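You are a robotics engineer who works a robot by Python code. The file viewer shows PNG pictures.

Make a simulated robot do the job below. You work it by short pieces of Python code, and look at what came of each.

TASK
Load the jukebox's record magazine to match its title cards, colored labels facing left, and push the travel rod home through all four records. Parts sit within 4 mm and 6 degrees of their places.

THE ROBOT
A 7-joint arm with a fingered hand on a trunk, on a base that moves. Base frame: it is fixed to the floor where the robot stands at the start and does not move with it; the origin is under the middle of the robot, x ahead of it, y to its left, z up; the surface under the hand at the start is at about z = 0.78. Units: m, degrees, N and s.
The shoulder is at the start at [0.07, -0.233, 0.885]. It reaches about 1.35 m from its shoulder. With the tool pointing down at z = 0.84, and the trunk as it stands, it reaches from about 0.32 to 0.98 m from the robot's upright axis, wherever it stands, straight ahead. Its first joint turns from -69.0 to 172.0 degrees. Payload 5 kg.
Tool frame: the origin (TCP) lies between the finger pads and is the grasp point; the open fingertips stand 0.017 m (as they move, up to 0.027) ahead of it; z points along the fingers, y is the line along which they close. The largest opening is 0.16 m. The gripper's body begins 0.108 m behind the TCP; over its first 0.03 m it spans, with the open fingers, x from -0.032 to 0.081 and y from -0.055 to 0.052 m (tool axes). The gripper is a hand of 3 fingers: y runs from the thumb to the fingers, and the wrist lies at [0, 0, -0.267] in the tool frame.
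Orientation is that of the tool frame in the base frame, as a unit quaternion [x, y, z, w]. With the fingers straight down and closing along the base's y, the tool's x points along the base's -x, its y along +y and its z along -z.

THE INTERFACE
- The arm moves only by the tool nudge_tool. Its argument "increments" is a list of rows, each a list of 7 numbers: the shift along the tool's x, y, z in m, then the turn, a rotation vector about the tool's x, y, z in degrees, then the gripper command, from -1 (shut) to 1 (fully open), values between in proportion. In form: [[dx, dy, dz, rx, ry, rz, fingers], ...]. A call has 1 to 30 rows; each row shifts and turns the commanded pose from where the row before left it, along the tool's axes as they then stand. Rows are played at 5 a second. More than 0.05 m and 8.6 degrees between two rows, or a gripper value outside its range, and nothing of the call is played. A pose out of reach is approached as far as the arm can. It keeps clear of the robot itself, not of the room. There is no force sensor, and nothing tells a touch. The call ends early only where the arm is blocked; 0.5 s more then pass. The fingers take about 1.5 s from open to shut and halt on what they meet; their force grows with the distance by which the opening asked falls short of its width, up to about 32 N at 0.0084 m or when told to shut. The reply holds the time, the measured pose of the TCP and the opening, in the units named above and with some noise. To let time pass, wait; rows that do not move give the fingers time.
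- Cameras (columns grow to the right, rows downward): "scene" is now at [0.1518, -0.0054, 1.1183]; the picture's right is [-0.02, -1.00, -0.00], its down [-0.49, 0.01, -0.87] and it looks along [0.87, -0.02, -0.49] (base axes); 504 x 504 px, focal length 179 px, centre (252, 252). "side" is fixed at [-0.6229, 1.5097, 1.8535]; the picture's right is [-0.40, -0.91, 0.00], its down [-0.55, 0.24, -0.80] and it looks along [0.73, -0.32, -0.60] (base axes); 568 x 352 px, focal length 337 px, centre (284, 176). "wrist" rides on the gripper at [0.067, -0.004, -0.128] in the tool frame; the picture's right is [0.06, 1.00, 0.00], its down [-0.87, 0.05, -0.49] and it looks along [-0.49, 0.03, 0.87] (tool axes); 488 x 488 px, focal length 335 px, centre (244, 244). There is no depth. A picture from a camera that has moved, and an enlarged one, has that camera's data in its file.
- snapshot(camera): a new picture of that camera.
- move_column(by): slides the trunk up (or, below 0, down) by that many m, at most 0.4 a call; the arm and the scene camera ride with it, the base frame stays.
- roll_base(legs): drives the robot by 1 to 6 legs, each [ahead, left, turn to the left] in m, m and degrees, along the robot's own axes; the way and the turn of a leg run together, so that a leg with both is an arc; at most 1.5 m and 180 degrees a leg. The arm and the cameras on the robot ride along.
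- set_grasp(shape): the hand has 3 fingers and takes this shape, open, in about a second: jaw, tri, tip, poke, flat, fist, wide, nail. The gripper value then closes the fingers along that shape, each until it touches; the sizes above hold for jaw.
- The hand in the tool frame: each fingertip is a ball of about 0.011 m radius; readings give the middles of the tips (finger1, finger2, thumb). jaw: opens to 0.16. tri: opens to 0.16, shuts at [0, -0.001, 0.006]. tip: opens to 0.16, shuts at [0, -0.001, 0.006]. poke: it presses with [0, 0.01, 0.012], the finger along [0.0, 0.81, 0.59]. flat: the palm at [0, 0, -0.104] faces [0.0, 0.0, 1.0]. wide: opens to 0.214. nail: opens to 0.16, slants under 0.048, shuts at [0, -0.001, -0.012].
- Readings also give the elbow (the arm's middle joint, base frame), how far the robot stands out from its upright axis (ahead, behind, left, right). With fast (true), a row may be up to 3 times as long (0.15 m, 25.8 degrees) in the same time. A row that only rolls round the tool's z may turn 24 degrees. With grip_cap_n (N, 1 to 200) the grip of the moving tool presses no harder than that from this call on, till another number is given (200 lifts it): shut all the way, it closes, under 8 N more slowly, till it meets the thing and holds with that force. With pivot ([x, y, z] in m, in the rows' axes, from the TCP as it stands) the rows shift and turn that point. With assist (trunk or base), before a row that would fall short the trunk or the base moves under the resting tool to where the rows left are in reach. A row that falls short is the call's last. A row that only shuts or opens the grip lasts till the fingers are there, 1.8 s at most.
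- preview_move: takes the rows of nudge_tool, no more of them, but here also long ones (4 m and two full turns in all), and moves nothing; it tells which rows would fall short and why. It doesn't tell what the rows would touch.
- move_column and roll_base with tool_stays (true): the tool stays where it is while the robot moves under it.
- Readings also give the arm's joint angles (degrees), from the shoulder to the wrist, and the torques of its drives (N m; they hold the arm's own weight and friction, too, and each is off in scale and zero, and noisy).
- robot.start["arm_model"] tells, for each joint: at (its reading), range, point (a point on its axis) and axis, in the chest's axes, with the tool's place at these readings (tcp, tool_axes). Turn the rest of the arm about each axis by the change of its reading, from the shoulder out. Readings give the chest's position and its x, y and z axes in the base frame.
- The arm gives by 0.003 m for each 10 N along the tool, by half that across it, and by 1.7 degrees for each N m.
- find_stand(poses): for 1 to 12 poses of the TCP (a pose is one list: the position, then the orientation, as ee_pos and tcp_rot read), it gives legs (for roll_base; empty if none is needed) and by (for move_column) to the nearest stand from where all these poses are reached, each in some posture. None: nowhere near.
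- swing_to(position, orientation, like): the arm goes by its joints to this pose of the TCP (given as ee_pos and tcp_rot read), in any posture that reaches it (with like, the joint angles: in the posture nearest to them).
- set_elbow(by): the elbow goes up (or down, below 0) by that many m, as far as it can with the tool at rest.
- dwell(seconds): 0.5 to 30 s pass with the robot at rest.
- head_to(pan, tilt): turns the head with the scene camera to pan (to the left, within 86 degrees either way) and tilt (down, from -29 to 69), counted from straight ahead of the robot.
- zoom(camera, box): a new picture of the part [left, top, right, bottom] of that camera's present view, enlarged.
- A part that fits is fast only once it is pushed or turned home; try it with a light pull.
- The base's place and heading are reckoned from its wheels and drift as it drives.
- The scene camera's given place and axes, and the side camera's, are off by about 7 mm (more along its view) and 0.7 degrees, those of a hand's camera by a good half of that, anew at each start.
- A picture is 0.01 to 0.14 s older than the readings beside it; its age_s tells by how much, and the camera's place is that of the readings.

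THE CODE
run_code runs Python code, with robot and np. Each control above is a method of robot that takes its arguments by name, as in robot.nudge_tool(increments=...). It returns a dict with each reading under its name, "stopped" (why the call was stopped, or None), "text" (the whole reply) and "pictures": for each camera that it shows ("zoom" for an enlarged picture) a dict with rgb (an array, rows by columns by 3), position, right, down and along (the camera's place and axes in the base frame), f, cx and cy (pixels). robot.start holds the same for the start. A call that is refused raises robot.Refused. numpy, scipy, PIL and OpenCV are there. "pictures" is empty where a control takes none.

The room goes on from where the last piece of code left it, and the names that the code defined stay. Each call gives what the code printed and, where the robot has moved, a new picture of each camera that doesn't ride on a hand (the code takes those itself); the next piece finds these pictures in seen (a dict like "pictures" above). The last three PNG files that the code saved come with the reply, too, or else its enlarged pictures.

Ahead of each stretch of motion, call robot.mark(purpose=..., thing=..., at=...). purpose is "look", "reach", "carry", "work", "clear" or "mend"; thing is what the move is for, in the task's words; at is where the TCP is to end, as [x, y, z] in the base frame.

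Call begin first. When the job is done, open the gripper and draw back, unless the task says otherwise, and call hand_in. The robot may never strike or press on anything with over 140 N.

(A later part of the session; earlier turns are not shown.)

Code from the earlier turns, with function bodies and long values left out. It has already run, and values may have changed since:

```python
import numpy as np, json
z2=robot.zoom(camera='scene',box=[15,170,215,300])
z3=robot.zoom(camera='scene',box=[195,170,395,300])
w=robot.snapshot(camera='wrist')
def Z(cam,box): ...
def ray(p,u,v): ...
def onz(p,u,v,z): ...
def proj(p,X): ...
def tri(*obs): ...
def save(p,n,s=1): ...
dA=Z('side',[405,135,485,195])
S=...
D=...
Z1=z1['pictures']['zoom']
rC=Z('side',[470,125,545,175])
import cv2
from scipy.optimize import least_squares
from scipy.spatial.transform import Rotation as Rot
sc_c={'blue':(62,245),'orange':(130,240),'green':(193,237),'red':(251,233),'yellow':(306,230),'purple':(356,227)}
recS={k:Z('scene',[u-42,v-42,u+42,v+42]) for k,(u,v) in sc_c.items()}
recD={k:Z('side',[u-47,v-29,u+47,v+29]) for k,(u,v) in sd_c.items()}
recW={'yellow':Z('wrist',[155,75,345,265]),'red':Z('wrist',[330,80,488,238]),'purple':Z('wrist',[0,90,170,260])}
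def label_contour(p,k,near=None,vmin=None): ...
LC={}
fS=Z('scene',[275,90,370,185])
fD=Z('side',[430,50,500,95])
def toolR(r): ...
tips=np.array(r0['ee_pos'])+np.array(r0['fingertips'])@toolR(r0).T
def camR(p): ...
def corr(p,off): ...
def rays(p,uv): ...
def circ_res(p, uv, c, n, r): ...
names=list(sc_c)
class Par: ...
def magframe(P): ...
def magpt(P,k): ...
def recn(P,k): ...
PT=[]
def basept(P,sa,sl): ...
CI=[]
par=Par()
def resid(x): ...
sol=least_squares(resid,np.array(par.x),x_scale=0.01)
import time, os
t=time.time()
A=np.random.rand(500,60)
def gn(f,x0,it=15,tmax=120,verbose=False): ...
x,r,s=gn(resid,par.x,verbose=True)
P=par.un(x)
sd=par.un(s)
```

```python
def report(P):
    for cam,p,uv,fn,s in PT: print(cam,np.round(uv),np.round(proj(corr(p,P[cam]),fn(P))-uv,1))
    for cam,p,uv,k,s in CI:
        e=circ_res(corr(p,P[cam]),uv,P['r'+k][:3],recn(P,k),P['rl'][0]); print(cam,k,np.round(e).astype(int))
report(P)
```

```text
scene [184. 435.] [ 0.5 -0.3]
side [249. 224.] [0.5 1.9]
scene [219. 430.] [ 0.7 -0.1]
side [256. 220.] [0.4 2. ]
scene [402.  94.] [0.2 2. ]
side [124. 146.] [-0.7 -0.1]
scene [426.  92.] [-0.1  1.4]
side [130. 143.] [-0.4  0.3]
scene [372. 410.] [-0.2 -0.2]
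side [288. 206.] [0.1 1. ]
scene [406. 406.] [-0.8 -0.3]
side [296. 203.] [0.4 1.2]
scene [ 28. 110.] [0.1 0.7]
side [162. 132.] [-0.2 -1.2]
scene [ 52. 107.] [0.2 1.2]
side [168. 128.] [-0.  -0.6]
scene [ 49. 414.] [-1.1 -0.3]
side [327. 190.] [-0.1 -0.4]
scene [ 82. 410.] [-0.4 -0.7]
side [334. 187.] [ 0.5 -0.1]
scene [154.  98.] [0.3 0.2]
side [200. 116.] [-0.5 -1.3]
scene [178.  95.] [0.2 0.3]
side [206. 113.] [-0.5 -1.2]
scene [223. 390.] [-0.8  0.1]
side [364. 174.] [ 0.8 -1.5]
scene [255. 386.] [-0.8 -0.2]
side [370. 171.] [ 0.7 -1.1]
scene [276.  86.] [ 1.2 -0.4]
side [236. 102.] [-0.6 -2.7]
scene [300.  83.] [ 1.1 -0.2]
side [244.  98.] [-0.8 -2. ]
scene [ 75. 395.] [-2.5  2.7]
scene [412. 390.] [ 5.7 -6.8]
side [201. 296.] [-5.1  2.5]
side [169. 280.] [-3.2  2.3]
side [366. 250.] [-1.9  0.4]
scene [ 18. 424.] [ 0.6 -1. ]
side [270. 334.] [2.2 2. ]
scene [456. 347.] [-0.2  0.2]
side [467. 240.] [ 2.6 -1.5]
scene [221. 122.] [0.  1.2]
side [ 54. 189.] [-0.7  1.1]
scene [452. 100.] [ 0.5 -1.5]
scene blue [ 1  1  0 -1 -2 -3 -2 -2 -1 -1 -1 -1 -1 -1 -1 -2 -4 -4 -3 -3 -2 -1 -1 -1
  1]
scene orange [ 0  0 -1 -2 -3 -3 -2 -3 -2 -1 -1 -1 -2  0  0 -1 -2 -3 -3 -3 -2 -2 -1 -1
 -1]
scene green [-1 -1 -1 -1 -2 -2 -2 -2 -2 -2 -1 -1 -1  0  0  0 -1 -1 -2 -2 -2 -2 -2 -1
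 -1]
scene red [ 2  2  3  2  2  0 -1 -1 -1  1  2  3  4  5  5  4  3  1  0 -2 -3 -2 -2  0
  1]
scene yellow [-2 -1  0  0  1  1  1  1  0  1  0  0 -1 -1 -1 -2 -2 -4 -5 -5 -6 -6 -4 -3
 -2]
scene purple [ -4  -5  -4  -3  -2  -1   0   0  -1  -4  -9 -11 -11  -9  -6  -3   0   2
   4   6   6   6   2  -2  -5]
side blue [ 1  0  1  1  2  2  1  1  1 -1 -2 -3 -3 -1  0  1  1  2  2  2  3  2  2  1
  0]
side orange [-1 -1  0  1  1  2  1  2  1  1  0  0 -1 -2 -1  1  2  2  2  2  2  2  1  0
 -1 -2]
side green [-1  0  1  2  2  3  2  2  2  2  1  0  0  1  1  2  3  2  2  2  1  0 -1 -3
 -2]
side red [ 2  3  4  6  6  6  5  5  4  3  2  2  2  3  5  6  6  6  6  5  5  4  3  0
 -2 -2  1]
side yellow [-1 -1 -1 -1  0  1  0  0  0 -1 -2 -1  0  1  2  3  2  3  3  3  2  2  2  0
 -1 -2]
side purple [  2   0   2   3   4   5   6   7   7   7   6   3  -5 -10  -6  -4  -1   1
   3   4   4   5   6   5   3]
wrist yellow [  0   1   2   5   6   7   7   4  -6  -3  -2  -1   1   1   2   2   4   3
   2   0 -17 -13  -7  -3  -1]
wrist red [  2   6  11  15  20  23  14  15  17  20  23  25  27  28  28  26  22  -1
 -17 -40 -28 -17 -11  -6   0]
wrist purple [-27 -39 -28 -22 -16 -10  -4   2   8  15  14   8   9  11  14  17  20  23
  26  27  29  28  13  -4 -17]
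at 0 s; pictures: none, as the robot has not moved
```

```python
def proj(p,X):
    d=np.array(X)-p['position']; a=d@p['along']
    x=(d@p['right'])/a; y=(d@p['down'])/a
    k=p.get('k1',0.); k2=p.get('k2',0.)
    if k or k2:
        # model: undistorted = distorted*(1+k r^2+k2 r^4)
        ru=np.sqrt(x*x+y*y)+1e-12; rd=ru
        for _ in range(6): rd=rd-(rd*(1+k*rd**2+k2*rd**4)-ru)/(1+3*k*rd**2+5*k2*rd**4)
        x=x*rd/ru; y=y*rd/ru
    f=p['f']*(1+p.get('df',0.))
    return np.stack([p['cx']+f*x,p['cy']+f*y],-1)
def rays(p,uv):
    uv=np.atleast_2d(np.array(uv,float)); f=p['f']*(1+p.get('df',0.))
    x=(uv[:,0]-p['cx'])/f; y=(uv[:,1]-p['cy'])/f; r2=x*x+y*y; s=1+p.get('k1',0.)*r2+p.get('k2',0.)*r2*r2
    return p['along']+np.outer(x*s,p['right'])+np.outer(y*s,p['down'])
def ray(p,u,v):
    d=rays(p,[u,v])[0]; return np.array(p['position']),d/np.linalg.norm(d)
def corr(p,off):
    R=camR(p); R2=R@Rot.from_rotvec(off[3:6]).as_matrix()
    q=dict(p); q['position']=p['position']+R@off[:3]; q['right'],q['down'],q['along']=R2.T
    q['k1'],q['k2'],q['df']=off[6:9]
    return q
P0=P
par=Par()
for c in('scene','side','wrist'): par.add(c,np.zeros(9))
for k in P0:
    if k not in par.i: par.add(k,P0[k])
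def resid(x):
    P=par.un(x); R=[]
    for c,s in(('scene',1),('side',1),('wrist',0.6)):
        R.append(P[c]/np.array([*(s*np.array([.005,.005,.008,.009,.009,.009])),0.1,0.01,0.01]))
    for cam,p,uv,fn,s in PT: R.append((proj(corr(p,P[cam]),fn(P))-uv)/s)
    for cam,p,uv,k,s in CI: R.append(circ_res(corr(p,P[cam]),uv,P['r'+k][:3],recn(P,k),P['rl'][0])/s)
    for k in names:
        R.append([P['r'+k][3]/0.005,P['r'+k][4]/0.02,(P['r'+k][2]-P['rz'][0])/0.0004])
    return np.concatenate([np.ravel(r) for r in R])
x,r,s=gn(resid,par.x,it=25,verbose=True)
P=par.un(x); sd=par.un(s)
for k in P: print(k,P[k],'+-',sd[k])
report(P)
```

```text
0 12815.416424167786
1 9093.670486813207
2 8322.142710216145
scene [ 0.0031  0.0001  0.0009  0.0104  0.0001  0.0107  0.0046 -0.001  -0.0003] +- [0.0021 0.0019 0.0033 0.0031 0.003  0.0016 0.0035 0.0013 0.005 ]
side [-0.0009 -0.0003 -0.0002  0.0035 -0.0056  0.0007  0.0018 -0.      0.0036] +- [0.0045 0.0037 0.0072 0.0024 0.0033 0.0026 0.0089 0.0098 0.0069]
wrist [ 0.0007 -0.0004 -0.0186  0.0071 -0.0016 -0.0036 -0.3486  0.0947 -0.0194] +- [0.0019 0.0018 0.0031 0.0041 0.0041 0.0034 0.0115 0.0098 0.0082]
mag [0.4068 0.1723 0.113  0.8376] +- [0.0025 0.002  0.0034 0.0016]
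mdim [0.05   0.0699 0.0047] +- [0.0003 0.0004 0.0001]
base [0.1483 0.0946 0.1293 0.7919] +- [0.0011 0.0015 0.001  0.002 ]
ryaw [0.1328] +- [0.0047]
rl [0.047] +- [0.0003]
rz [0.8874] +- [0.0014]
rblue [ 0.6436  0.5469  0.8877 -0.005   0.011 ] +- [0.0032 0.0038 0.0014 0.0044 0.0092]
rorange [ 0.6653  0.3575  0.8873 -0.0041  0.016 ] +- [0.0028 0.0029 0.0014 0.0045 0.0103]
rgreen [ 0.6859  0.1684  0.8871 -0.003   0.0148] +- [0.0025 0.002  0.0014 0.0047 0.0111]
rred [ 0.707  -0.0201  0.887   0.0291  0.067 ] +- [0.0022 0.0014 0.0014 0.0044 0.0048]
ryellow [ 0.7253 -0.2073  0.8874 -0.0065  0.0124] +- [0.002  0.0013 0.0014 0.0042 0.0057]
rpurple [ 0.7438 -0.3925  0.8878 -0.0104 -0.0272] +- [0.0021 0.002  0.0014 0.0044 0.0064]
scene [184. 435.] [-0.  -0.6]
side [249. 224.] [0.1 0.8]
scene [219. 430.] [ 0.4 -0.3]
side [256. 220.] [0.1 1.1]
scene [402.  94.] [0.5 0.7]
side [124. 146.] [-0.1 -0.6]
scene [426.  92.] [0.1 0.3]
side [130. 143.] [ 0.2 -0.1]
scene [372. 410.] [ 0.2 -0.4]
side [288. 206.] [-0.3  0.6]
scene [406. 406.] [-0.3 -0.4]
side [296. 203.] [-0.  1.]
scene [ 28. 110.] [ 0.2 -0.1]
side [162. 132.] [ 0.3 -1.1]
scene [ 52. 107.] [0.1 0.5]
side [168. 128.] [ 0.4 -0.4]
scene [ 49. 414.] [-0.3 -0.2]
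side [327. 190.] [-0.5 -0.2]
scene [ 82. 410.] [ 0.5 -0.6]
side [334. 187.] [0.  0.2]
scene [154.  98.] [-0.1 -0.1]
side [200. 116.] [-0.1 -0.6]
scene [178.  95.] [-0.3  0.1]
side [206. 113.] [-0.2 -0.4]
scene [223. 390.] [0.1 0.3]
side [364. 174.] [ 0.3 -0.6]
scene [255. 386.] [0.1 0.1]
side [370. 171.] [ 0.2 -0.1]
scene [276.  86.] [ 0.3 -0.3]
side [236. 102.] [-0.4 -1.4]
scene [300.  83.] [ 0.1 -0. ]
side [244.  98.] [-0.6 -0.6]
scene [ 75. 395.] [0.6 1. ]
scene [412. 390.] [ 2.6 -4.8]
side [201. 296.] [-3.7  0.8]
side [169. 280.] [-2.5  0.8]
side [366. 250.] [-0.8 -1.9]
scene [ 18. 424.] [0. 0.]
side [270. 334.] [ 0.1 -0.2]
scene [456. 347.] [ 0.2 -0.4]
side [467. 240.] [ 0.3 -0.1]
scene [221. 122.] [0.5 1. ]
side [ 54. 189.] [-0.3  0.3]
scene [452. 100.] [-0.6 -0.8]
scene blue [ 1  1  0  0  0 -1  0  0  0 -1 -1  0  0  0  1  0  0 -1 -1 -1 -1 -1 -1 -1
  0]
scene orange [ 0  0  0  0 -1  0  0 -1  0  0  0  0 -1  0  0  0  0 -1 -1 -1 -1 -1 -1 -1
  0]
scene green [ 0 -1 -1  0 -1  0  0  0  0 -1  0  0 -1  0  0  1  0  0 -1 -1  0 -1 -1  0
  0]
scene red [ 2  2  3  3  2  1  1  1  1  1  1  2  2  3  4  3  2  2  1  0 -1  0  0  0
  2]
scene yellow [ 0  0  0  0  0  1  0  0  0  0  0 -1 -1 -1 -1 -1  0  0 -1  0 -1 -1 -1 -1
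  0]
scene purple [-1 -1 -2 -2 -2 -1 -1  0  0 -2 -2 -3 -3 -3 -2 -2 -1  0  0  1  1  2  1  0
 -1]
side blue [ 1  0  0  1  1  1  0  1  1  0  0 -1 -1  0  0  1  1  1  0  1  1  1  1  0
  0]
side orange [ 0  0  0  0  0  1  0  1  0  0  0  0 -1 -1 -1  0  1  1  0  1  1  0  0  0
  0 -1]
side green [ 0  0  0  0  0  1  1  1  0  1  0  0  0  0  0  0  1  0  1  1  0  0  0 -2
 -1]
side red [1 2 2 3 3 3 3 2 2 2 1 1 1 2 3 3 4 4 4 4 4 3 3 1 0 0 0]
side yellow [ 0  0  0  0  1  1  1  1  1  1  1  1  0 -1 -1  0 -1  0  0  0  0  0  0  0
  0 -1]
side purple [ 0 -1  0  0  0  0  1  1  1  1  1  0 -3 -3 -2 -2 -1  0  0  0  0  0  1  1
  1]
wrist yellow [-1 -1  0  1  1  2  2  4  2  1  0  0  1  0  0  0  1  1  1  2  0 -1 -1  0
  0]
wrist red [ -9  -4   1   6   9   5   5   9  12  16  19  22  25  27  28  27  23   0
 -16 -30 -40 -30 -23 -17 -10]
wrist purple [-47 -51 -46 -36 -30 -26 -21 -13  -3  14  30  33  34  34  33  32  30  29
  26  24  22  19   6 -14 -35]
at 0 s; pictures: none, as the robot has not moved
```

```python
def circ_res(p,uv,c,n,r):
    # signed pixel distance to the projected circle, by nearest sample + normal
    a=np.cross(n,[0.3,0.5,0.81]); a/=np.linalg.norm(a); b=np.cross(n,a)
    K=np.array([[p['f']*(1+p.get('df',0.)),0,p['cx']],[0,p['f']*(1+p.get('df',0.)),p['cy']],[0,0,1]])
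    Rm=np.stack([p['right'],p['down'],p['along']])
    H=K@Rm@np.stack([a*r,b*r,c-p['position']],1)
    Hi=np.linalg.inv(H); q=np.c_[uv,np.ones(len(uv))]@Hi.T
    rho=np.hypot(q[:,0],q[:,1])/np.abs(q[:,2])
    X=q[:,0]/q[:,2];Y=q[:,1]/q[:,2]
    dX=(Hi[0,:2][None]-X[:,None]*Hi[2,:2][None])/q[:,2:3]; dY=(Hi[1,:2][None]-Y[:,None]*Hi[2,:2][None])/q[:,2:3]
    g=(X[:,None]*dX+Y[:,None]*dY)/rho[:,None]
    return (rho-1)/np.linalg.norm(g,axis=1)
def corr(p,off):
    R=camR(p); R2=R@Rot.from_rotvec(off[3:6]).as_matrix()
    q=dict(p); q['position']=p['position']+R@off[:3]; q['right'],q['down'],q['along']=R2.T
    return q
P0=P
par=Par()
for c in('scene','side'): par.add(c,P0[c][:6])
par.add('wrist',np.zeros(6))
for k in P0:
    if k not in par.i: par.add(k,P0[k] if len(P0[k])!=5 else [*P0[k][:3],0,0])
def resid(x):
    P=par.un(x); R=[]
    for c,s in(('scene',1),('side',1),('wrist',0.6)):
        R.append(P[c]/(s*np.array([.005,.005,.008,.009,.009,.009])))
    for cam,p,uv,fn,s in PT: R.append((proj(corr(p,P[cam]),fn(P))-uv)/s)
    for cam,p,uv,k,s in CI: R.append(circ_res(corr(p,P[cam]),uv,P['r'+k][:3],recn(P,k),P['rl'][0])/s)
    for k in names:
        R.append([P['r'+k][3]/0.005,P['r'+k][4]/0.02,(P['r'+k][2]-P['rz'][0])/0.0004])
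    return np.concatenate([np.ravel(r) for r in R])
x,r,s=gn(resid,par.x,it=25,verbose=True)
P=par.un(x); sd=par.un(s)
for k in P: print(k,P[k],'+-',sd[k])
for cam,p,uv,k,s in CI:
    if cam=='wrist': print(k,np.round(circ_res(corr(p,P[cam]),uv,P['r'+k][:3],recn(P,k),P['rl'][0]),1))
for cam,p,uv,fn,s in PT[32:37]: print(cam,np.round(uv),np.round(proj(corr(p,P[cam]),fn(P))-uv,1))
```

```text
0 6346.614582832295
1 5135.713809170995
2 5005.949459516778
3 4904.420427954775
4 4900.093504387205
5 4875.0461969439575
6 4871.470777413818
7 4864.714168447886
8 4863.795176708403
9 4860.8328000997435
10 4859.270452686443
11 4859.267774480572
12 4858.342978513355
13 4857.32401720581
14 4857.206778718878
15 4857.0845374303735
16 4857.0438347944455
17 4856.9223837750005
18 4856.854739261595
19 4856.846228289967
20 4856.8223384993935
21 4856.819847580382
22 4856.809342920062
23 4856.802158872049
24 4856.780398771092
scene [ 0.0004 -0.002  -0.001   0.0078  0.003   0.0121] +- [0.0018 0.0015 0.002  0.0023 0.0025 0.0013]
side [-0.0079 -0.0039  0.0044  0.0023 -0.0035  0.0022] +- [0.0043 0.0035 0.0067 0.0018 0.0019 0.0019]
wrist [-0.0101 -0.0056  0.0012 -0.0087  0.031  -0.0043] +- [0.0018 0.0017 0.0015 0.0041 0.0039 0.0029]
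mag [0.4072 0.1746 0.1088 0.8386] +- [0.002  0.0014 0.0026 0.0012]
mdim [0.0501 0.0699 0.0047] +- [0.0002 0.0002 0.0001]
base [0.1485 0.0945 0.1295 0.7928] +- [0.0007 0.0014 0.0008 0.0016]
ryaw [0.1143] +- [0.0042]
rl [0.047] +- [0.0002]
rz [0.8879] +- [0.0011]
rblue [ 0.6461  0.5482  0.888  -0.0017  0.0079] +- [0.0024 0.0023 0.0011 0.0043 0.0088]
rorange [ 0.6667  0.3589  0.8878 -0.0014  0.0138] +- [0.0021 0.0018 0.0011 0.0045 0.01  ]
rgreen [ 0.6866  0.1698  0.8876 -0.0009  0.0133] +- [0.0019 0.0014 0.0011 0.0047 0.0109]
rred [ 0.7057 -0.0193  0.8876  0.0091  0.0191] +- [0.0017 0.0012 0.0011 0.0039 0.0052]
ryellow [ 0.7302 -0.2084  0.8868  0.006   0.0271] +- [0.0017 0.0013 0.0011 0.0041 0.0054]
rpurple [ 0.7396 -0.3899  0.8893 -0.0112 -0.0895] +- [0.0019 0.0017 0.0011 0.0042 0.0087]
yellow [-0.9 -1.9 -2.2 -1.8 -3.  -3.  -4.1 -6.3 -0.3  1.2  1.1  1.3  1.6  0.7
  0.6  0.2  0.6  0.3 -0.5 -1.2  0.1  0.7  0.5  0.4 -0.3]
red [ 0.6 -0.6 -0.4  0.1  1.1  3.3  2.2  2.1  1.   1.3  0.6 -0.2 -0.2 -1.
 -1.7 -3.6 -5.3 -1.1 -0.1  1.4  0.7  1.2  0.8  0.3  0.6]
purple [-25.7 -31.5 -33.8 -32.9 -34.  -35.4 -32.5 -23.  -10.4   9.7  23.8  26.2
  27.2  27.4  27.7  27.9  28.1  29.   29.   29.2  29.9  28.9  15.4  -2.9
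 -17.4]
scene [ 75. 395.] [2.2 3. ]
scene [412. 390.] [ 3.6 -3.5]
side [201. 296.] [-2.6  1.6]
side [169. 280.] [-1.5  1.6]
side [366. 250.] [-0.4 -1.4]
at 0 s; pictures: none, as the robot has not moved
```

```python
def circle(c,n,r,N=90):
    a=np.cross(n,[0.3,0.5,0.81]); a/=np.linalg.norm(a); b=np.cross(n,a); t=np.linspace(0,2*np.pi,N)
    return c+r*(np.outer(np.cos(t),a)+np.outer(np.sin(t),b))
def draw(p,curves,s=1,col=(0,255,255),img=None):
    im=cv2.resize(np.ascontiguousarray(p['rgb']),None,fx=s,fy=s,interpolation=cv2.INTER_CUBIC) if img is None else img
    for c in curves:
        uv=(proj(p,np.atleast_2d(c))*s-0.5)
        if not np.all(np.abs(uv)<1e5): continue
        if len(uv)==1: cv2.circle(im,tuple(np.round(uv[0]*16).astype(int).tolist()),40,col,1,cv2.LINE_AA,4)
        else: cv2.polylines(im,[np.round(uv*16).astype(np.int32)],False,col,1,cv2.LINE_AA,4)
    return im
for k,p in recW.items(): print(k,{a:b for a,b in p.items() if a!='rgb'})
Pi=dict(P0)
n0=np.array([np.cos(.11),np.sin(.11),0])
cv=[circle(P0['r'+k][:3],n0,0.047) for k in names]
W0=w['pictures']['wrist']
save(draw(W0,cv,2),'a.png')
save(np.hstack([draw(p,cv) for p in recW.values()]),'b.png')
```

```text
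yellow {'position': array([ 0.6373, -0.2174,  1.2286]), 'right': array([-0.0615,  0.9982,  0.0011]), 'down': array([0.8697, 0.0531, 0.4909]), 'along': array([ 0.4899,  0.0312, -0.8712]), 'f': 861.0, 'cx': 228.6, 'cy': 434.1, 'age_s': 0.04}
red {'position': array([ 0.6373, -0.2174,  1.2286]), 'right': array([-0.0615,  0.9982,  0.0011]), 'down': array([0.8697, 0.0531, 0.4909]), 'along': array([ 0.4899,  0.0312, -0.8712]), 'f': 1035.4, 'cx': -265.6, 'cy': 506.5, 'age_s': 0.04}
purple {'position': array([ 0.6373, -0.2174,  1.2286]), 'right': array([-0.0615,  0.9982,  0.0011]), 'down': array([0.8697, 0.0531, 0.4909]), 'along': array([ 0.4899,  0.0312, -0.8712]), 'f': 962.3, 'cx': 700.4, 'cy': 442.1, 'age_s': 0.04}
at 0 s; pictures: a.png, b.png
```

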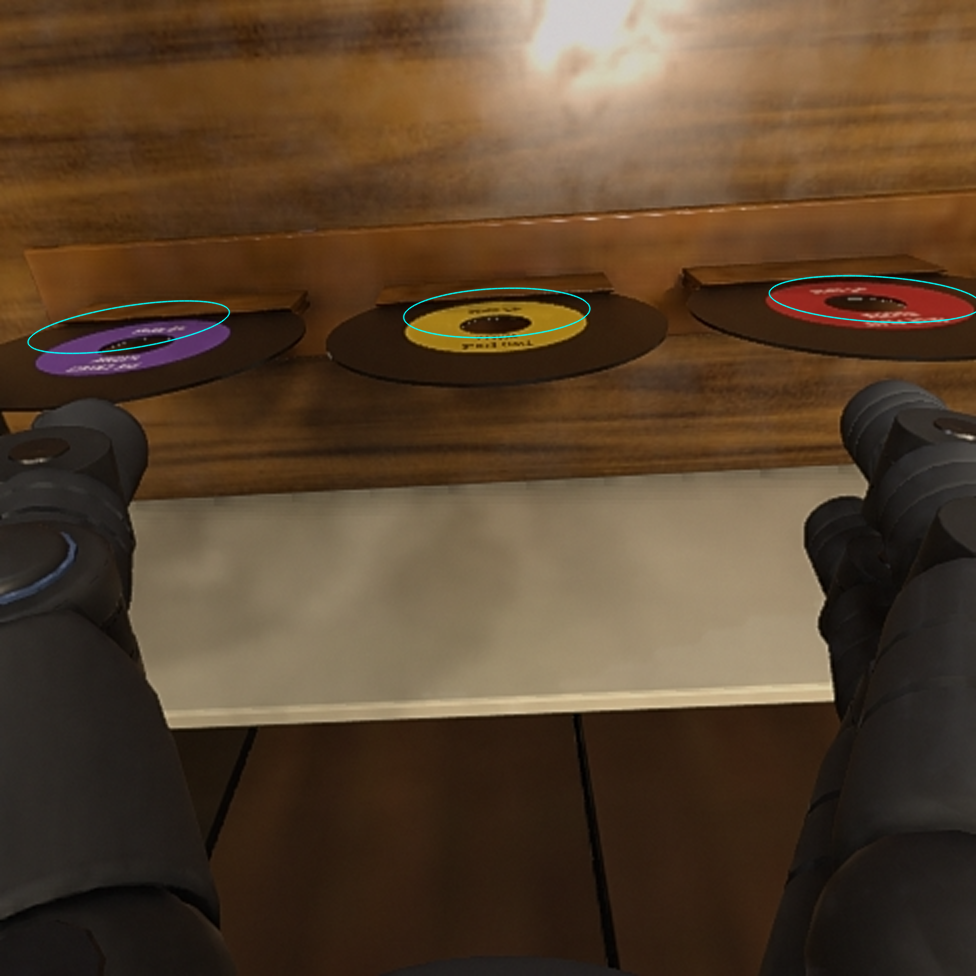

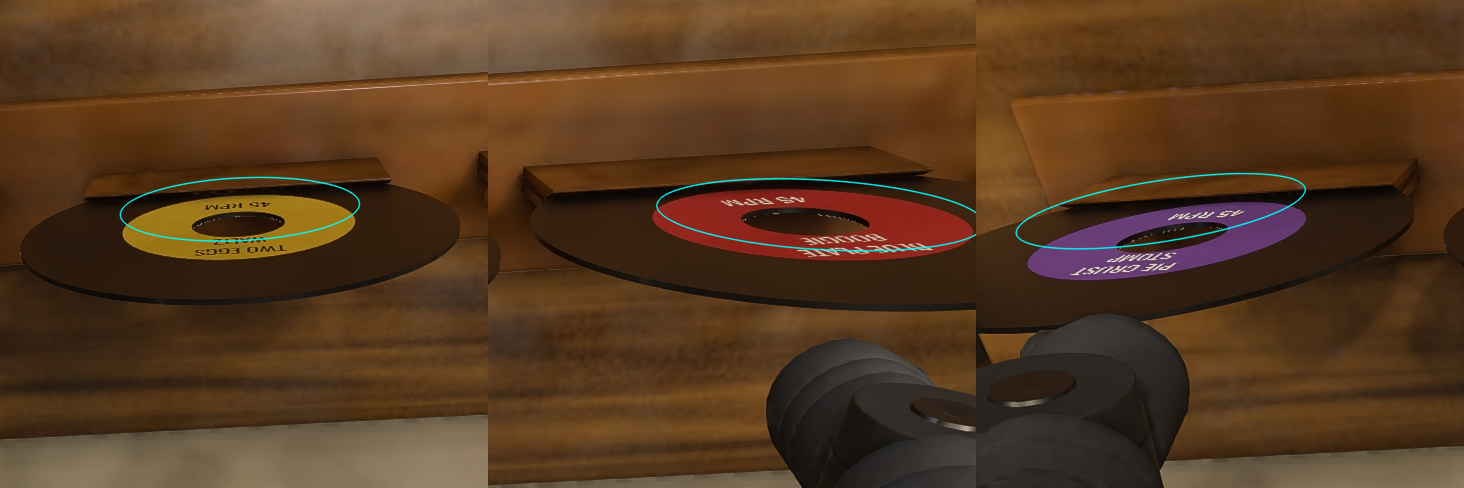

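```python
par=Par()
for c in('scene','side'): par.add(c,P0[c][:6])
par.add('wrist',np.zeros(6))
for k in P0:
    if k not in par.i: par.add(k,P0[k] if len(P0[k])!=5 else [*P0[k][:3],0,0])
ECEN={k:np.array(cv2.fitEllipse(LC['wrist',k].astype(np.float32))[0]) for k in recW}
STAGE=0
def resid(x):
    P=par.un(x); R=[]
    for c,s in(('scene',1),('side',1),('wrist',0.6)):
        R.append(P[c]/(s*np.array([.005,.005,.008,.009,.009,.009])))
    for cam,p,uv,fn,s in PT: R.append((proj(corr(p,P[cam]),fn(P))-uv)/s)
    for cam,p,uv,k,s in CI:
        if cam=='wrist' and STAGE==0:
            q=proj(corr(p,P[cam]),circle(P['r'+k][:3],recn(P,k),P['rl'][0],9)[:-1]).mean(0); R.append((q-ECEN[k])/1.)
        else: R.append(circ_res(corr(p,P[cam]),uv,P['r'+k][:3],recn(P,k),P['rl'][0])/s)
    for k in names:
        R.append([P['r'+k][3]/0.005,P['r'+k][4]/0.02,(P['r'+k][2]-P['rz'][0])/0.0004])
    return np.concatenate([np.ravel(r) for r in R])
x,r,s=gn(resid,par.x,it=10); print(r@r)
STAGE=1
x,r,s=gn(resid,x,it=10); print(r@r,len(r))
P=par.un(x); sd=par.un(s)
for k in P: print(k,P[k],'+-',sd[k])
for cam,p,uv,fn,s in PT[32:37]: print(cam,np.round(uv),np.round(proj(corr(p,P[cam]),fn(P))-uv,1))
print(np.degrees(P['mag'][2]),np.degrees(P['ryaw']))
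cv=[circle(P['r'+k][:3],recn(P,k),rr) for k in names for rr in (0.0875,0.019)]
save(np.hstack([draw(corr(recS[k],P['scene']),cv) for k in ['blue','green','yellow']]),'a.png')
save(np.hstack([draw(corr(p,P['wrist']),cv) for p in recW.values()]),'b.png')
```

```text
34.80255698802943
37.96349764359425 503
scene [ 0.0023 -0.0004 -0.0011  0.0088  0.0026  0.0092] +- [0.0018 0.0015 0.002  0.0023 0.0025 0.0013]
side [ 0.0003  0.0035 -0.0003  0.004  -0.0075 -0.0016] +- [0.0043 0.0035 0.0067 0.0018 0.0019 0.0019]
wrist [-0.0012 -0.0008 -0.0065  0.003  -0.0043  0.0051] +- [0.0018 0.0017 0.0014 0.0039 0.0036 0.0028]
mag [0.4066 0.1727 0.1118 0.8368] +- [0.002  0.0014 0.0026 0.0012]
mdim [0.0501 0.0701 0.0047] +- [0.0002 0.0002 0.0001]
base [0.1486 0.0948 0.1295 0.7908] +- [0.0007 0.0014 0.0008 0.0016]
ryaw [0.1117] +- [0.0041]
rl [0.0471] +- [0.0002]
rz [0.8857] +- [0.0011]
rblue [ 0.6449  0.5471  0.8857 -0.0002  0.0083] +- [0.0024 0.0023 0.0011 0.0043 0.0088]
rorange [ 0.6663  0.358   0.8857 -0.0001  0.0139] +- [0.0021 0.0018 0.0011 0.0045 0.01  ]
rgreen [0.6872 0.1688 0.8857 0.0003 0.0124] +- [0.0019 0.0014 0.0011 0.0047 0.011 ]
rred [ 0.7082 -0.0205  0.8858 -0.0003  0.0054] +- [0.0018 0.0012 0.0011 0.0039 0.0052]
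ryellow [ 0.7297 -0.2098  0.8857  0.0005  0.0103] +- [0.0017 0.0013 0.0011 0.0041 0.0055]
rpurple [ 0.7511 -0.3992  0.8857 -0.0002  0.0074] +- [0.0019 0.0018 0.0011 0.0039 0.0053]
scene [ 75. 395.] [-0.   1.9]
scene [412. 390.] [ 1.4 -3.6]
side [201. 296.] [-1.7  1.6]
side [169. 280.] [-0.4  1.6]
side [366. 250.] [ 1.4 -0.6]
6.407996271876208 [6.4009]
at 0 s; pictures: a.png, b.png
```

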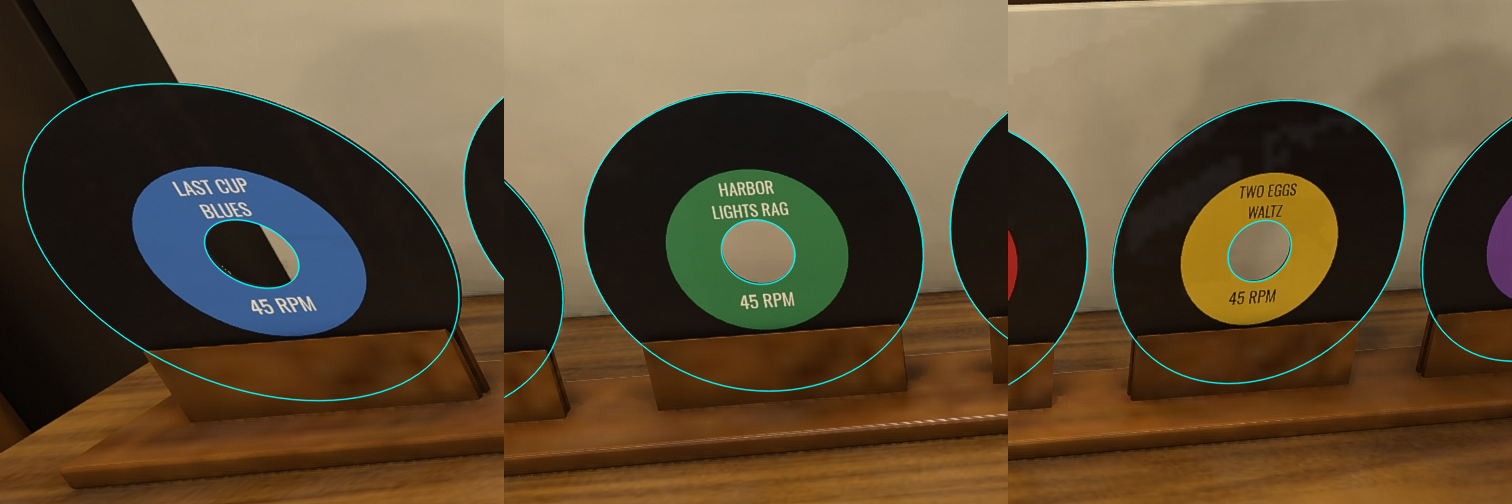

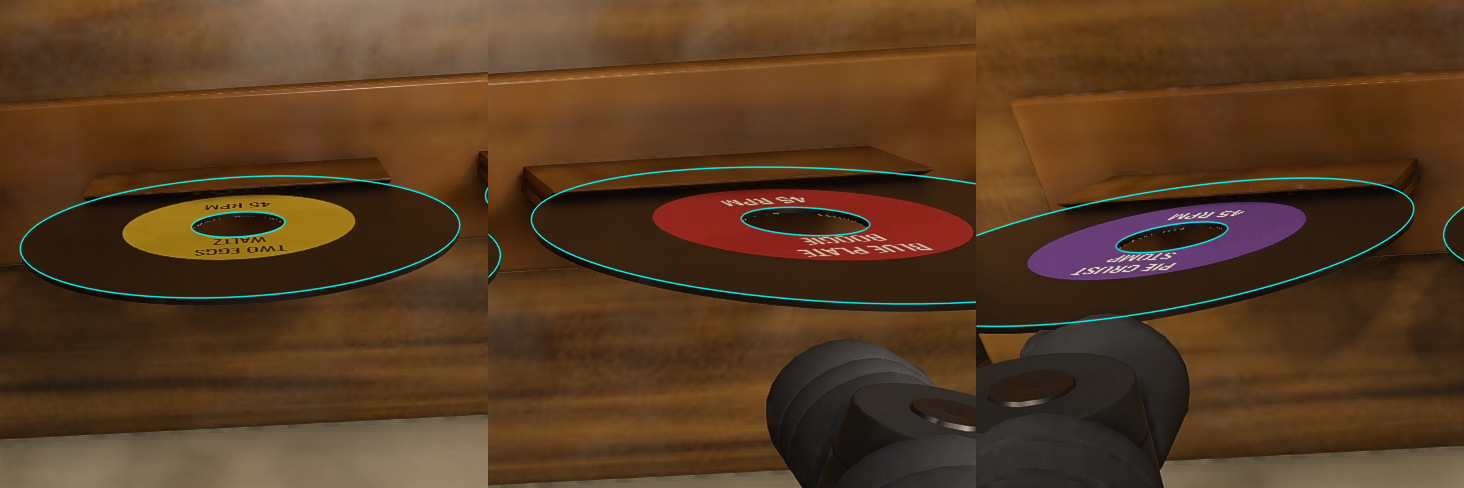

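```python
eL=Z('scene',[62,287,106,331]); eR=Z('scene',[196,277,240,321])
kS=Z('scene',[440,300,490,350]); tS=Z('scene',[325,320,375,370])
save(np.hstack([eL['rgb'],eR['rgb']]),'a.png',1.5)
save(np.hstack([kS['rgb'],tS['rgb']]),'b.png',1.5)
eD=Z('side',[418,140,466,170]); save(eD,'c.png',2)
```

```text
at 0 s; pictures: a.png, b.png, c.png
```

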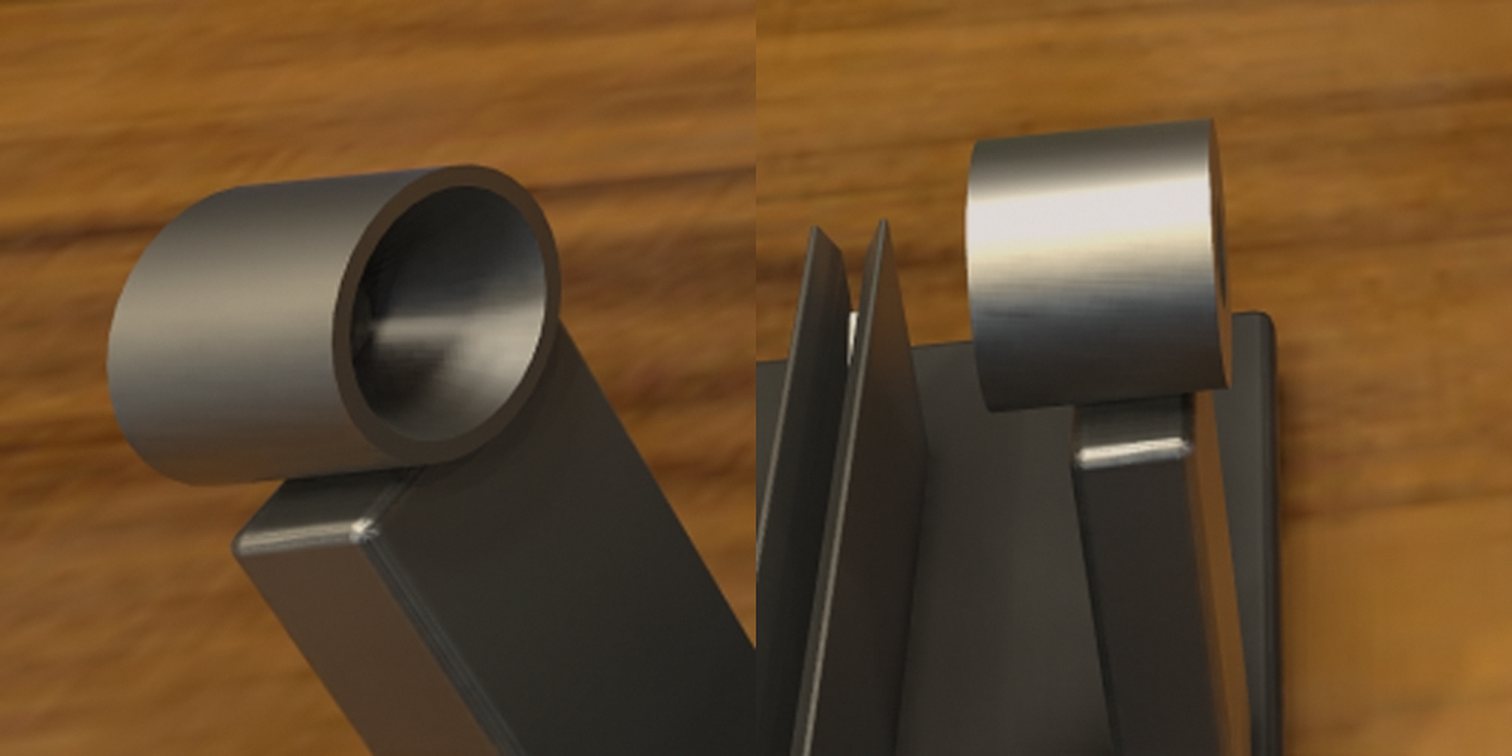

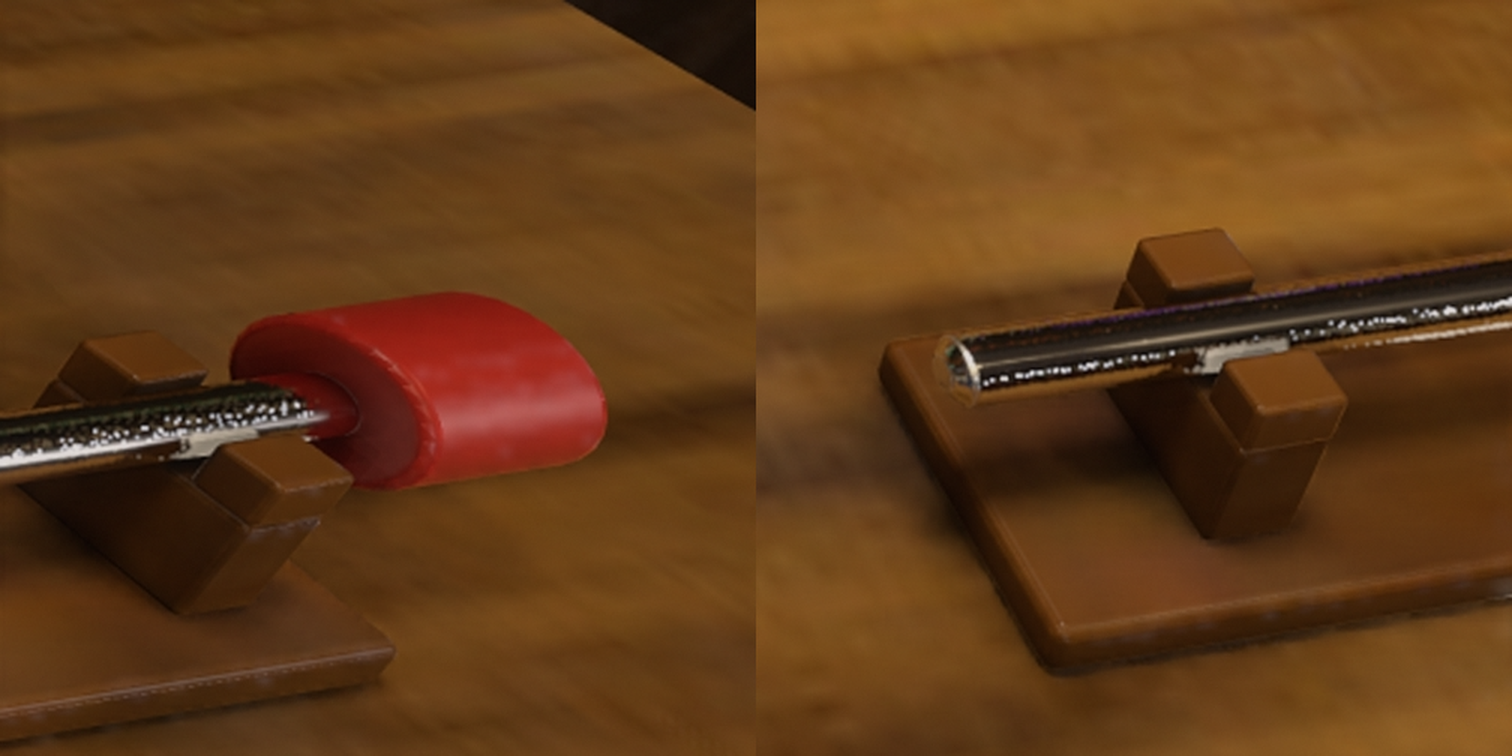

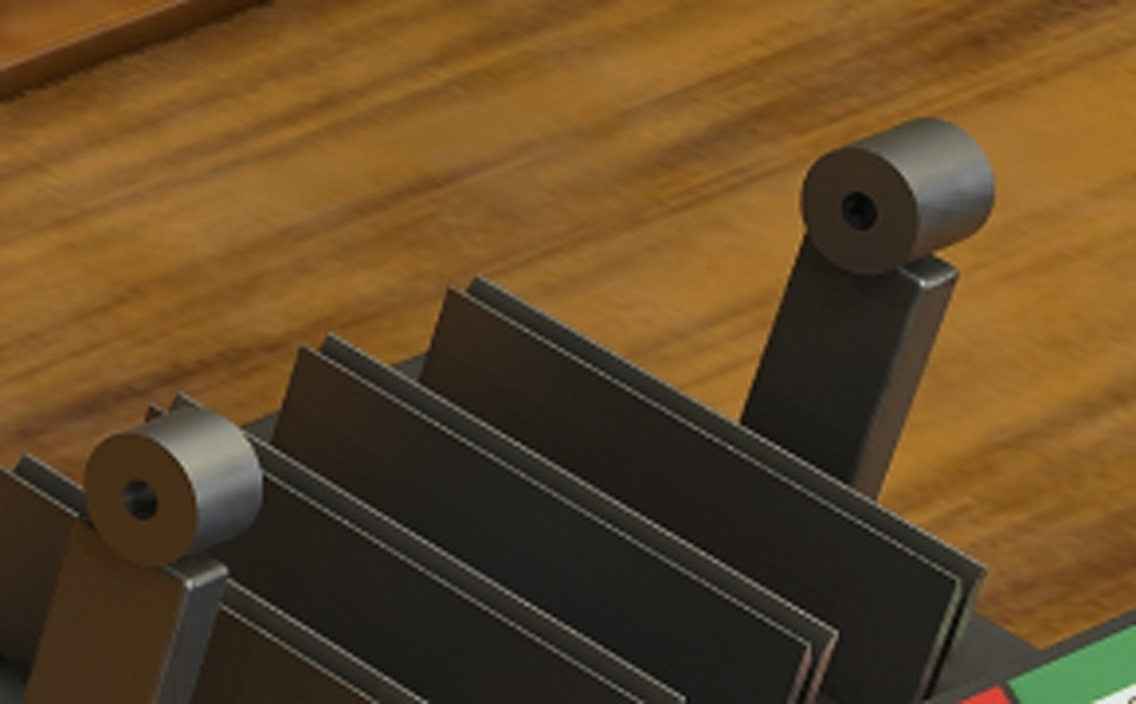

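```python
o,A_,L_=magframe(P)
cs=lambda p:corr(p,P['scene']); cd=lambda p:corr(p,P['side']); cw=lambda p:corr(p,P['wrist'])
def bres(x):
    a,z,l1,l2,l3,l4,R,Ri=x
    C=lambda l:np.array([*(o+A_*a+L_*l)[:2],z])
    r=[circ_res(cs(eL),np.array([(470,165),(333,350),(425,464),(561,295),(520,415),(380,215)])/1.5,C(l2),L_,R),
       circ_res(cs(eL),np.array([(468,186),(354,340),(430,441),(546,295)])/1.5,C(l2),L_,Ri),
       circ_res(cs(eL),np.array([(108,360),(130,450),(160,232)])/1.5,C(l1),L_,R),
       proj(cd(eD),C(l1))-np.array([140,499])/2, proj(cd(eD),C(l3))-np.array([859,211])/2]
    for l,t,b in((l4,(1212,119),(1228,387)),(l3,(975,143),(990,411))):
        uv=proj(cs(eR),circle(C(l),L_,R,2000)); 
        r.append(uv[uv[:,1].argmin()]-(np.array(t)-[756,0])/1.5); r.append(uv[uv[:,1].argmax()]-(np.array(b)-[756,0])/1.5)
    return np.concatenate(r)
from scipy.optimize import minimize
xb=least_squares(bres,[0,0.886,0.13,0.105,-0.1,-0.125,0.015,0.013],diff_step=None,x_scale=0.01,max_nfev=40,jac=lambda x:np.stack([(bres(x+2e-4*e)-bres(x-2e-4*e))/4e-4 for e in np.eye(8)],1))
print(xb.x,np.round(xb.fun,1))
# rod
print('tip',tri((cs(tS),(957-756)/1.5,371/1.5),(cd(rC),346/2,446/2)))
print('knob face',tri((cs(kS),333/1.5,403/1.5),(cd(rC),738/2,275/2)))
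Z2=z2['pictures']['zoom'];Z3=z3['pictures']['zoom']
print('board top right',tri((cs(Z3),433,128),(cd(fD),597/2,475/2)))
s0=robot.start['pictures']['scene']
print('table front',[onz(cs(s0),u,v,0.78) for u,v in [(0,473),(250,435),(503,397)]])
print('table right',[onz(cs(s0),u,v,0.78) for u,v in [(390,247),(503,313)]])
```

```text
[-0.0003  0.8853  0.1282  0.1079 -0.1039 -0.1302  0.0149  0.0127] [ 0.6  1.1  0.3 -0.7  1.5 -0.4  1.  -0.8  0.  -0.5 -1.2  1.1  0.1  0.6
  0.3 -0.7  0.2 -0.4 -0.1  0.4  0.4  0.8 -1.1 -0.6  1.3]
tip (array([ 0.3532, -0.1685,  0.8119]), [0.00023193001653392252, 0.000231930016533948])
knob face (array([ 0.3909, -0.4472,  0.8009]), [0.0004956406863503364, 0.0004956406863505391])
board top right (array([ 0.9151, -0.5015,  1.0005]), [0.0004978035749410242, 0.0004978035749411794])
table front [array([0.2223, 0.3018, 0.78  ]), array([ 0.2466, -0.0044,  0.78  ]), array([ 0.2777, -0.4033,  0.78  ])]
table right [array([ 0.7882, -0.5879,  0.78  ]), array([ 0.4398, -0.6133,  0.78  ])]
at 0 s; pictures: none, as the robot has not moved
```

```python
kD=Z('side',[505,134,533,152]); tD=Z('side',[483,148,511,166])
save(kD,'a.png',2); save(tD,'b.png',2)
rS=Z('scene',[328,270,492,400]); save(rS,'c.png',2)
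```

```text
at 0 s; pictures: a.png, b.png, c.png
```

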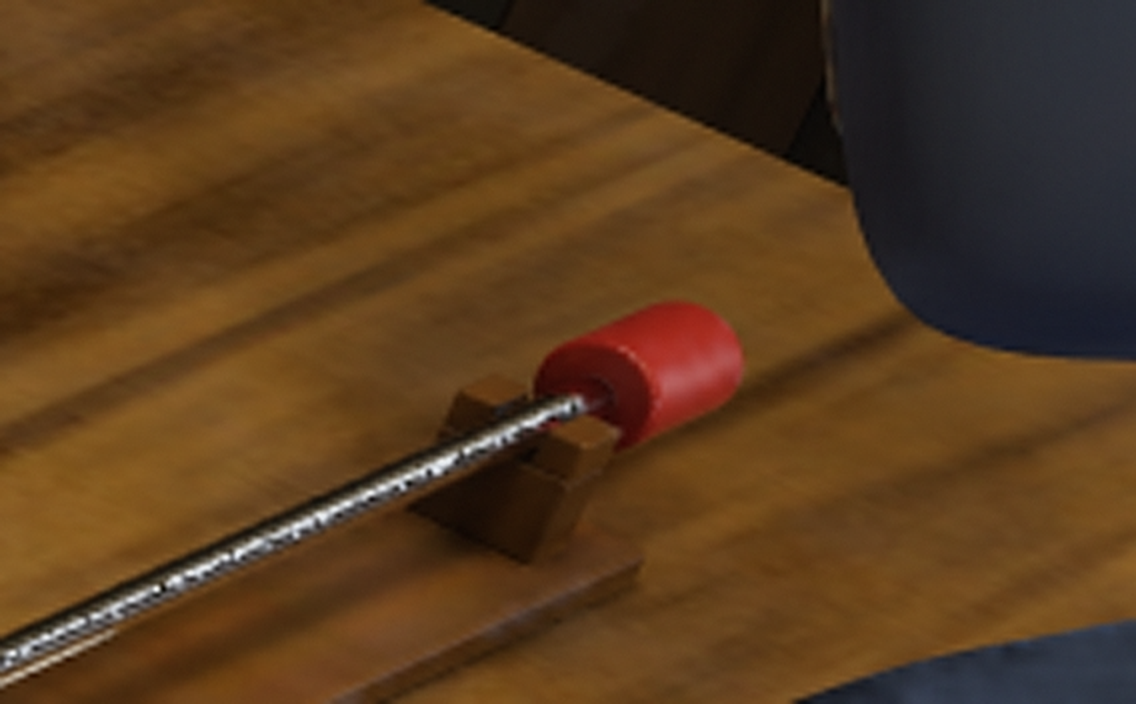

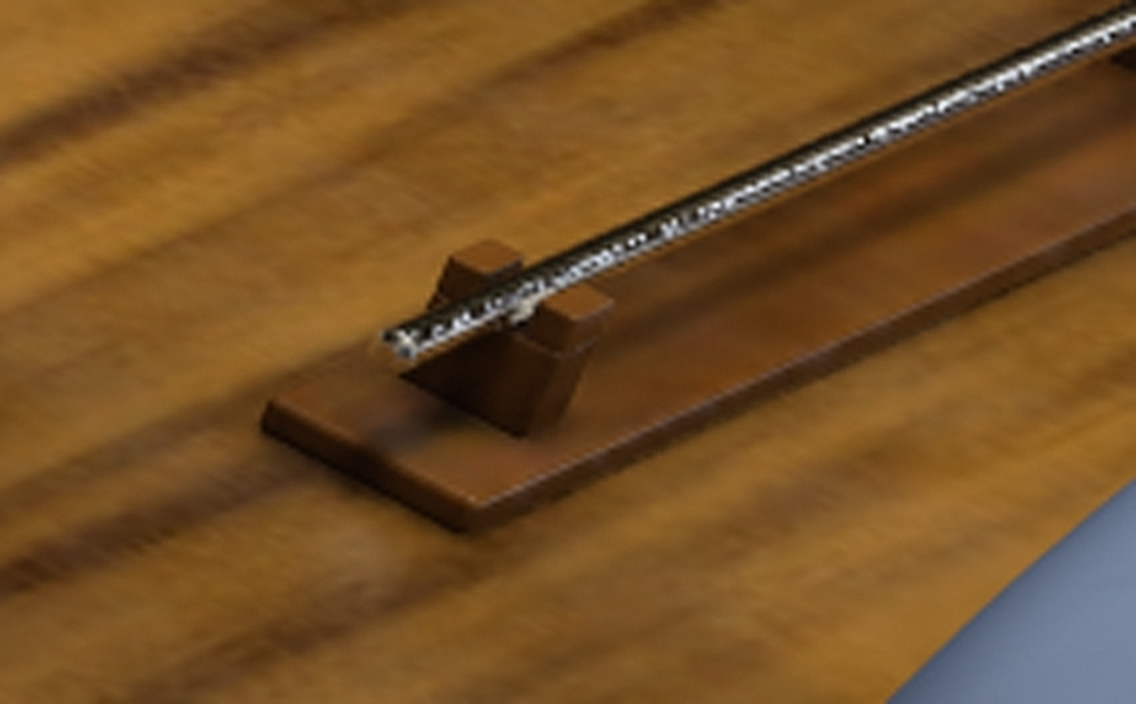

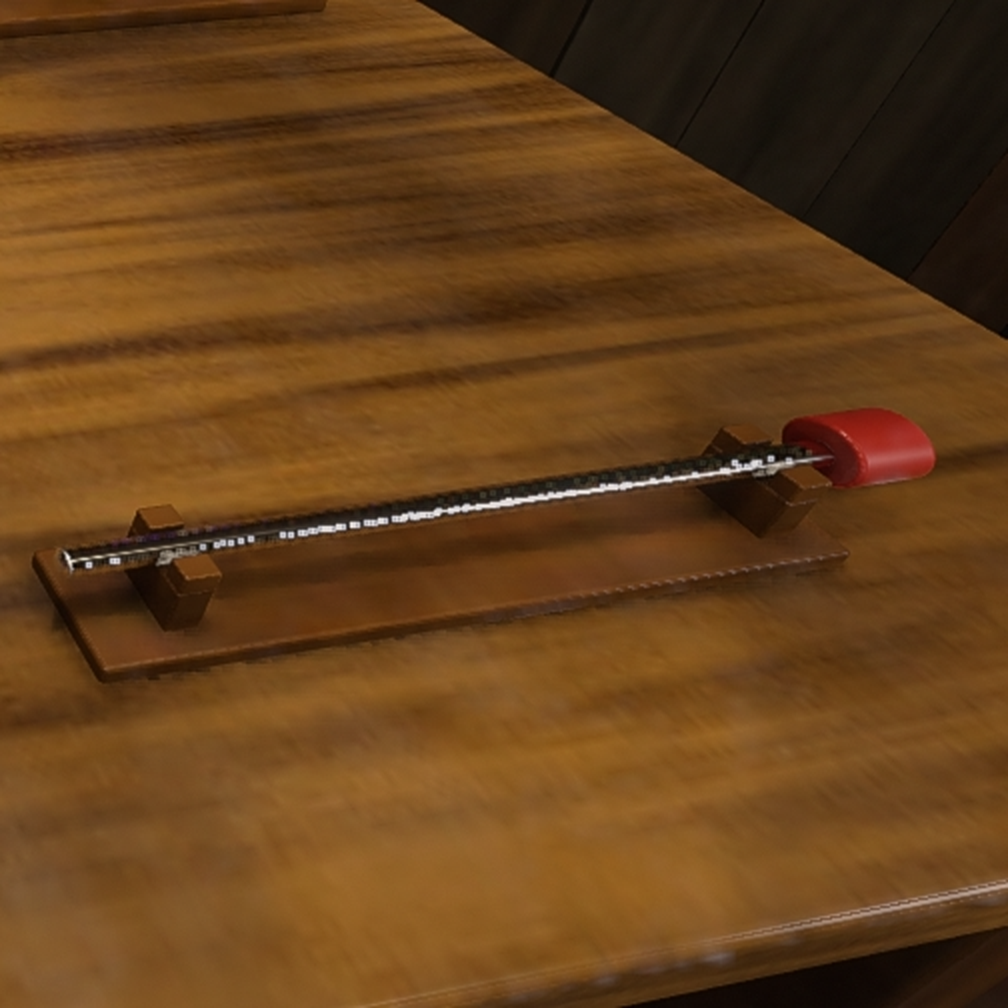

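```python
zt=0.781
a=onz(cs(tS),(1048-756)/1.5,672/1.5,zt); b=onz(cs(kS),381/1.5,680/1.5,zt); print(a,b,np.degrees(np.arctan2(b[0]-a[0],a[1]-b[1])))
def onvert(p,u,v,X):
    o_,d=ray(p,u,v); t=((X-o_)[:2]@d[:2])/(d[:2]@d[:2]); return o_+t*d
a2=onvert(cs(tS),(1060-756)/1.5,635/1.5,a); print('base top',a2)
bl=onz(cs(tS),(1207-756)/1.5,538/1.5,a2[2]); print('block foot',bl,'top',onvert(cs(tS),(1256-756)/1.5,415/1.5,bl),'step',onvert(cs(tS),(1243-756)/1.5,450/1.5,bl))
bl=onz(cs(kS),178/1.5,613/1.5,a2[2]); print('block foot',bl,'top',onvert(cs(kS),283/1.5,492/1.5,bl),'step',onvert(cs(kS),248/1.5,525/1.5,bl))
for z in (0.810,0.815,0.82):
    t_=onz(cs(tS),(957-756)/1.5,371/1.5,z); k_=onz(cs(kS),333/1.5,403/1.5,z); print(z,t_,k_,np.linalg.norm(t_-k_),np.degrees(np.arctan2(k_[0]-t_[0],t_[1]-k_[1])))
print(robot.preview_move(increments=[[0,0,0.05,0,0,0,1]])['text'])
help(robot.swing_to)
```

```text
[ 0.3345 -0.1781  0.781 ] [ 0.3636 -0.436   0.781 ] 6.422304486260873
base top [ 0.3347 -0.1779  0.7883]
block foot [ 0.3457 -0.2015  0.7883] top [ 0.346  -0.2012  0.8122] step [ 0.3459 -0.2013  0.8056]
block foot [ 0.369  -0.4103  0.7883] top [ 0.3687 -0.4104  0.8129] step [ 0.3691 -0.4102  0.8059]
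0.81 [ 0.3542 -0.1695  0.81  ] [ 0.3836 -0.4348  0.81  ] 0.2669618164924897 6.328412673381912
0.815 [ 0.3509 -0.1668  0.815 ] [ 0.3799 -0.4279  0.815 ] 0.26264493347876744 6.328412673381916
0.82 [ 0.3476 -0.1642  0.82  ] [ 0.3761 -0.421   0.82  ] 0.25832805046504503 6.328412673381912
every row is in reach
fingertips at the last pose, as now bent (base frame): [[0.688, -0.122, 1.044], [0.718, -0.122, 1.044], [0.703, -0.304, 1.046]]
Help on function call in module __main__:

call(**given)
at 0 s; pictures: scene, side
```

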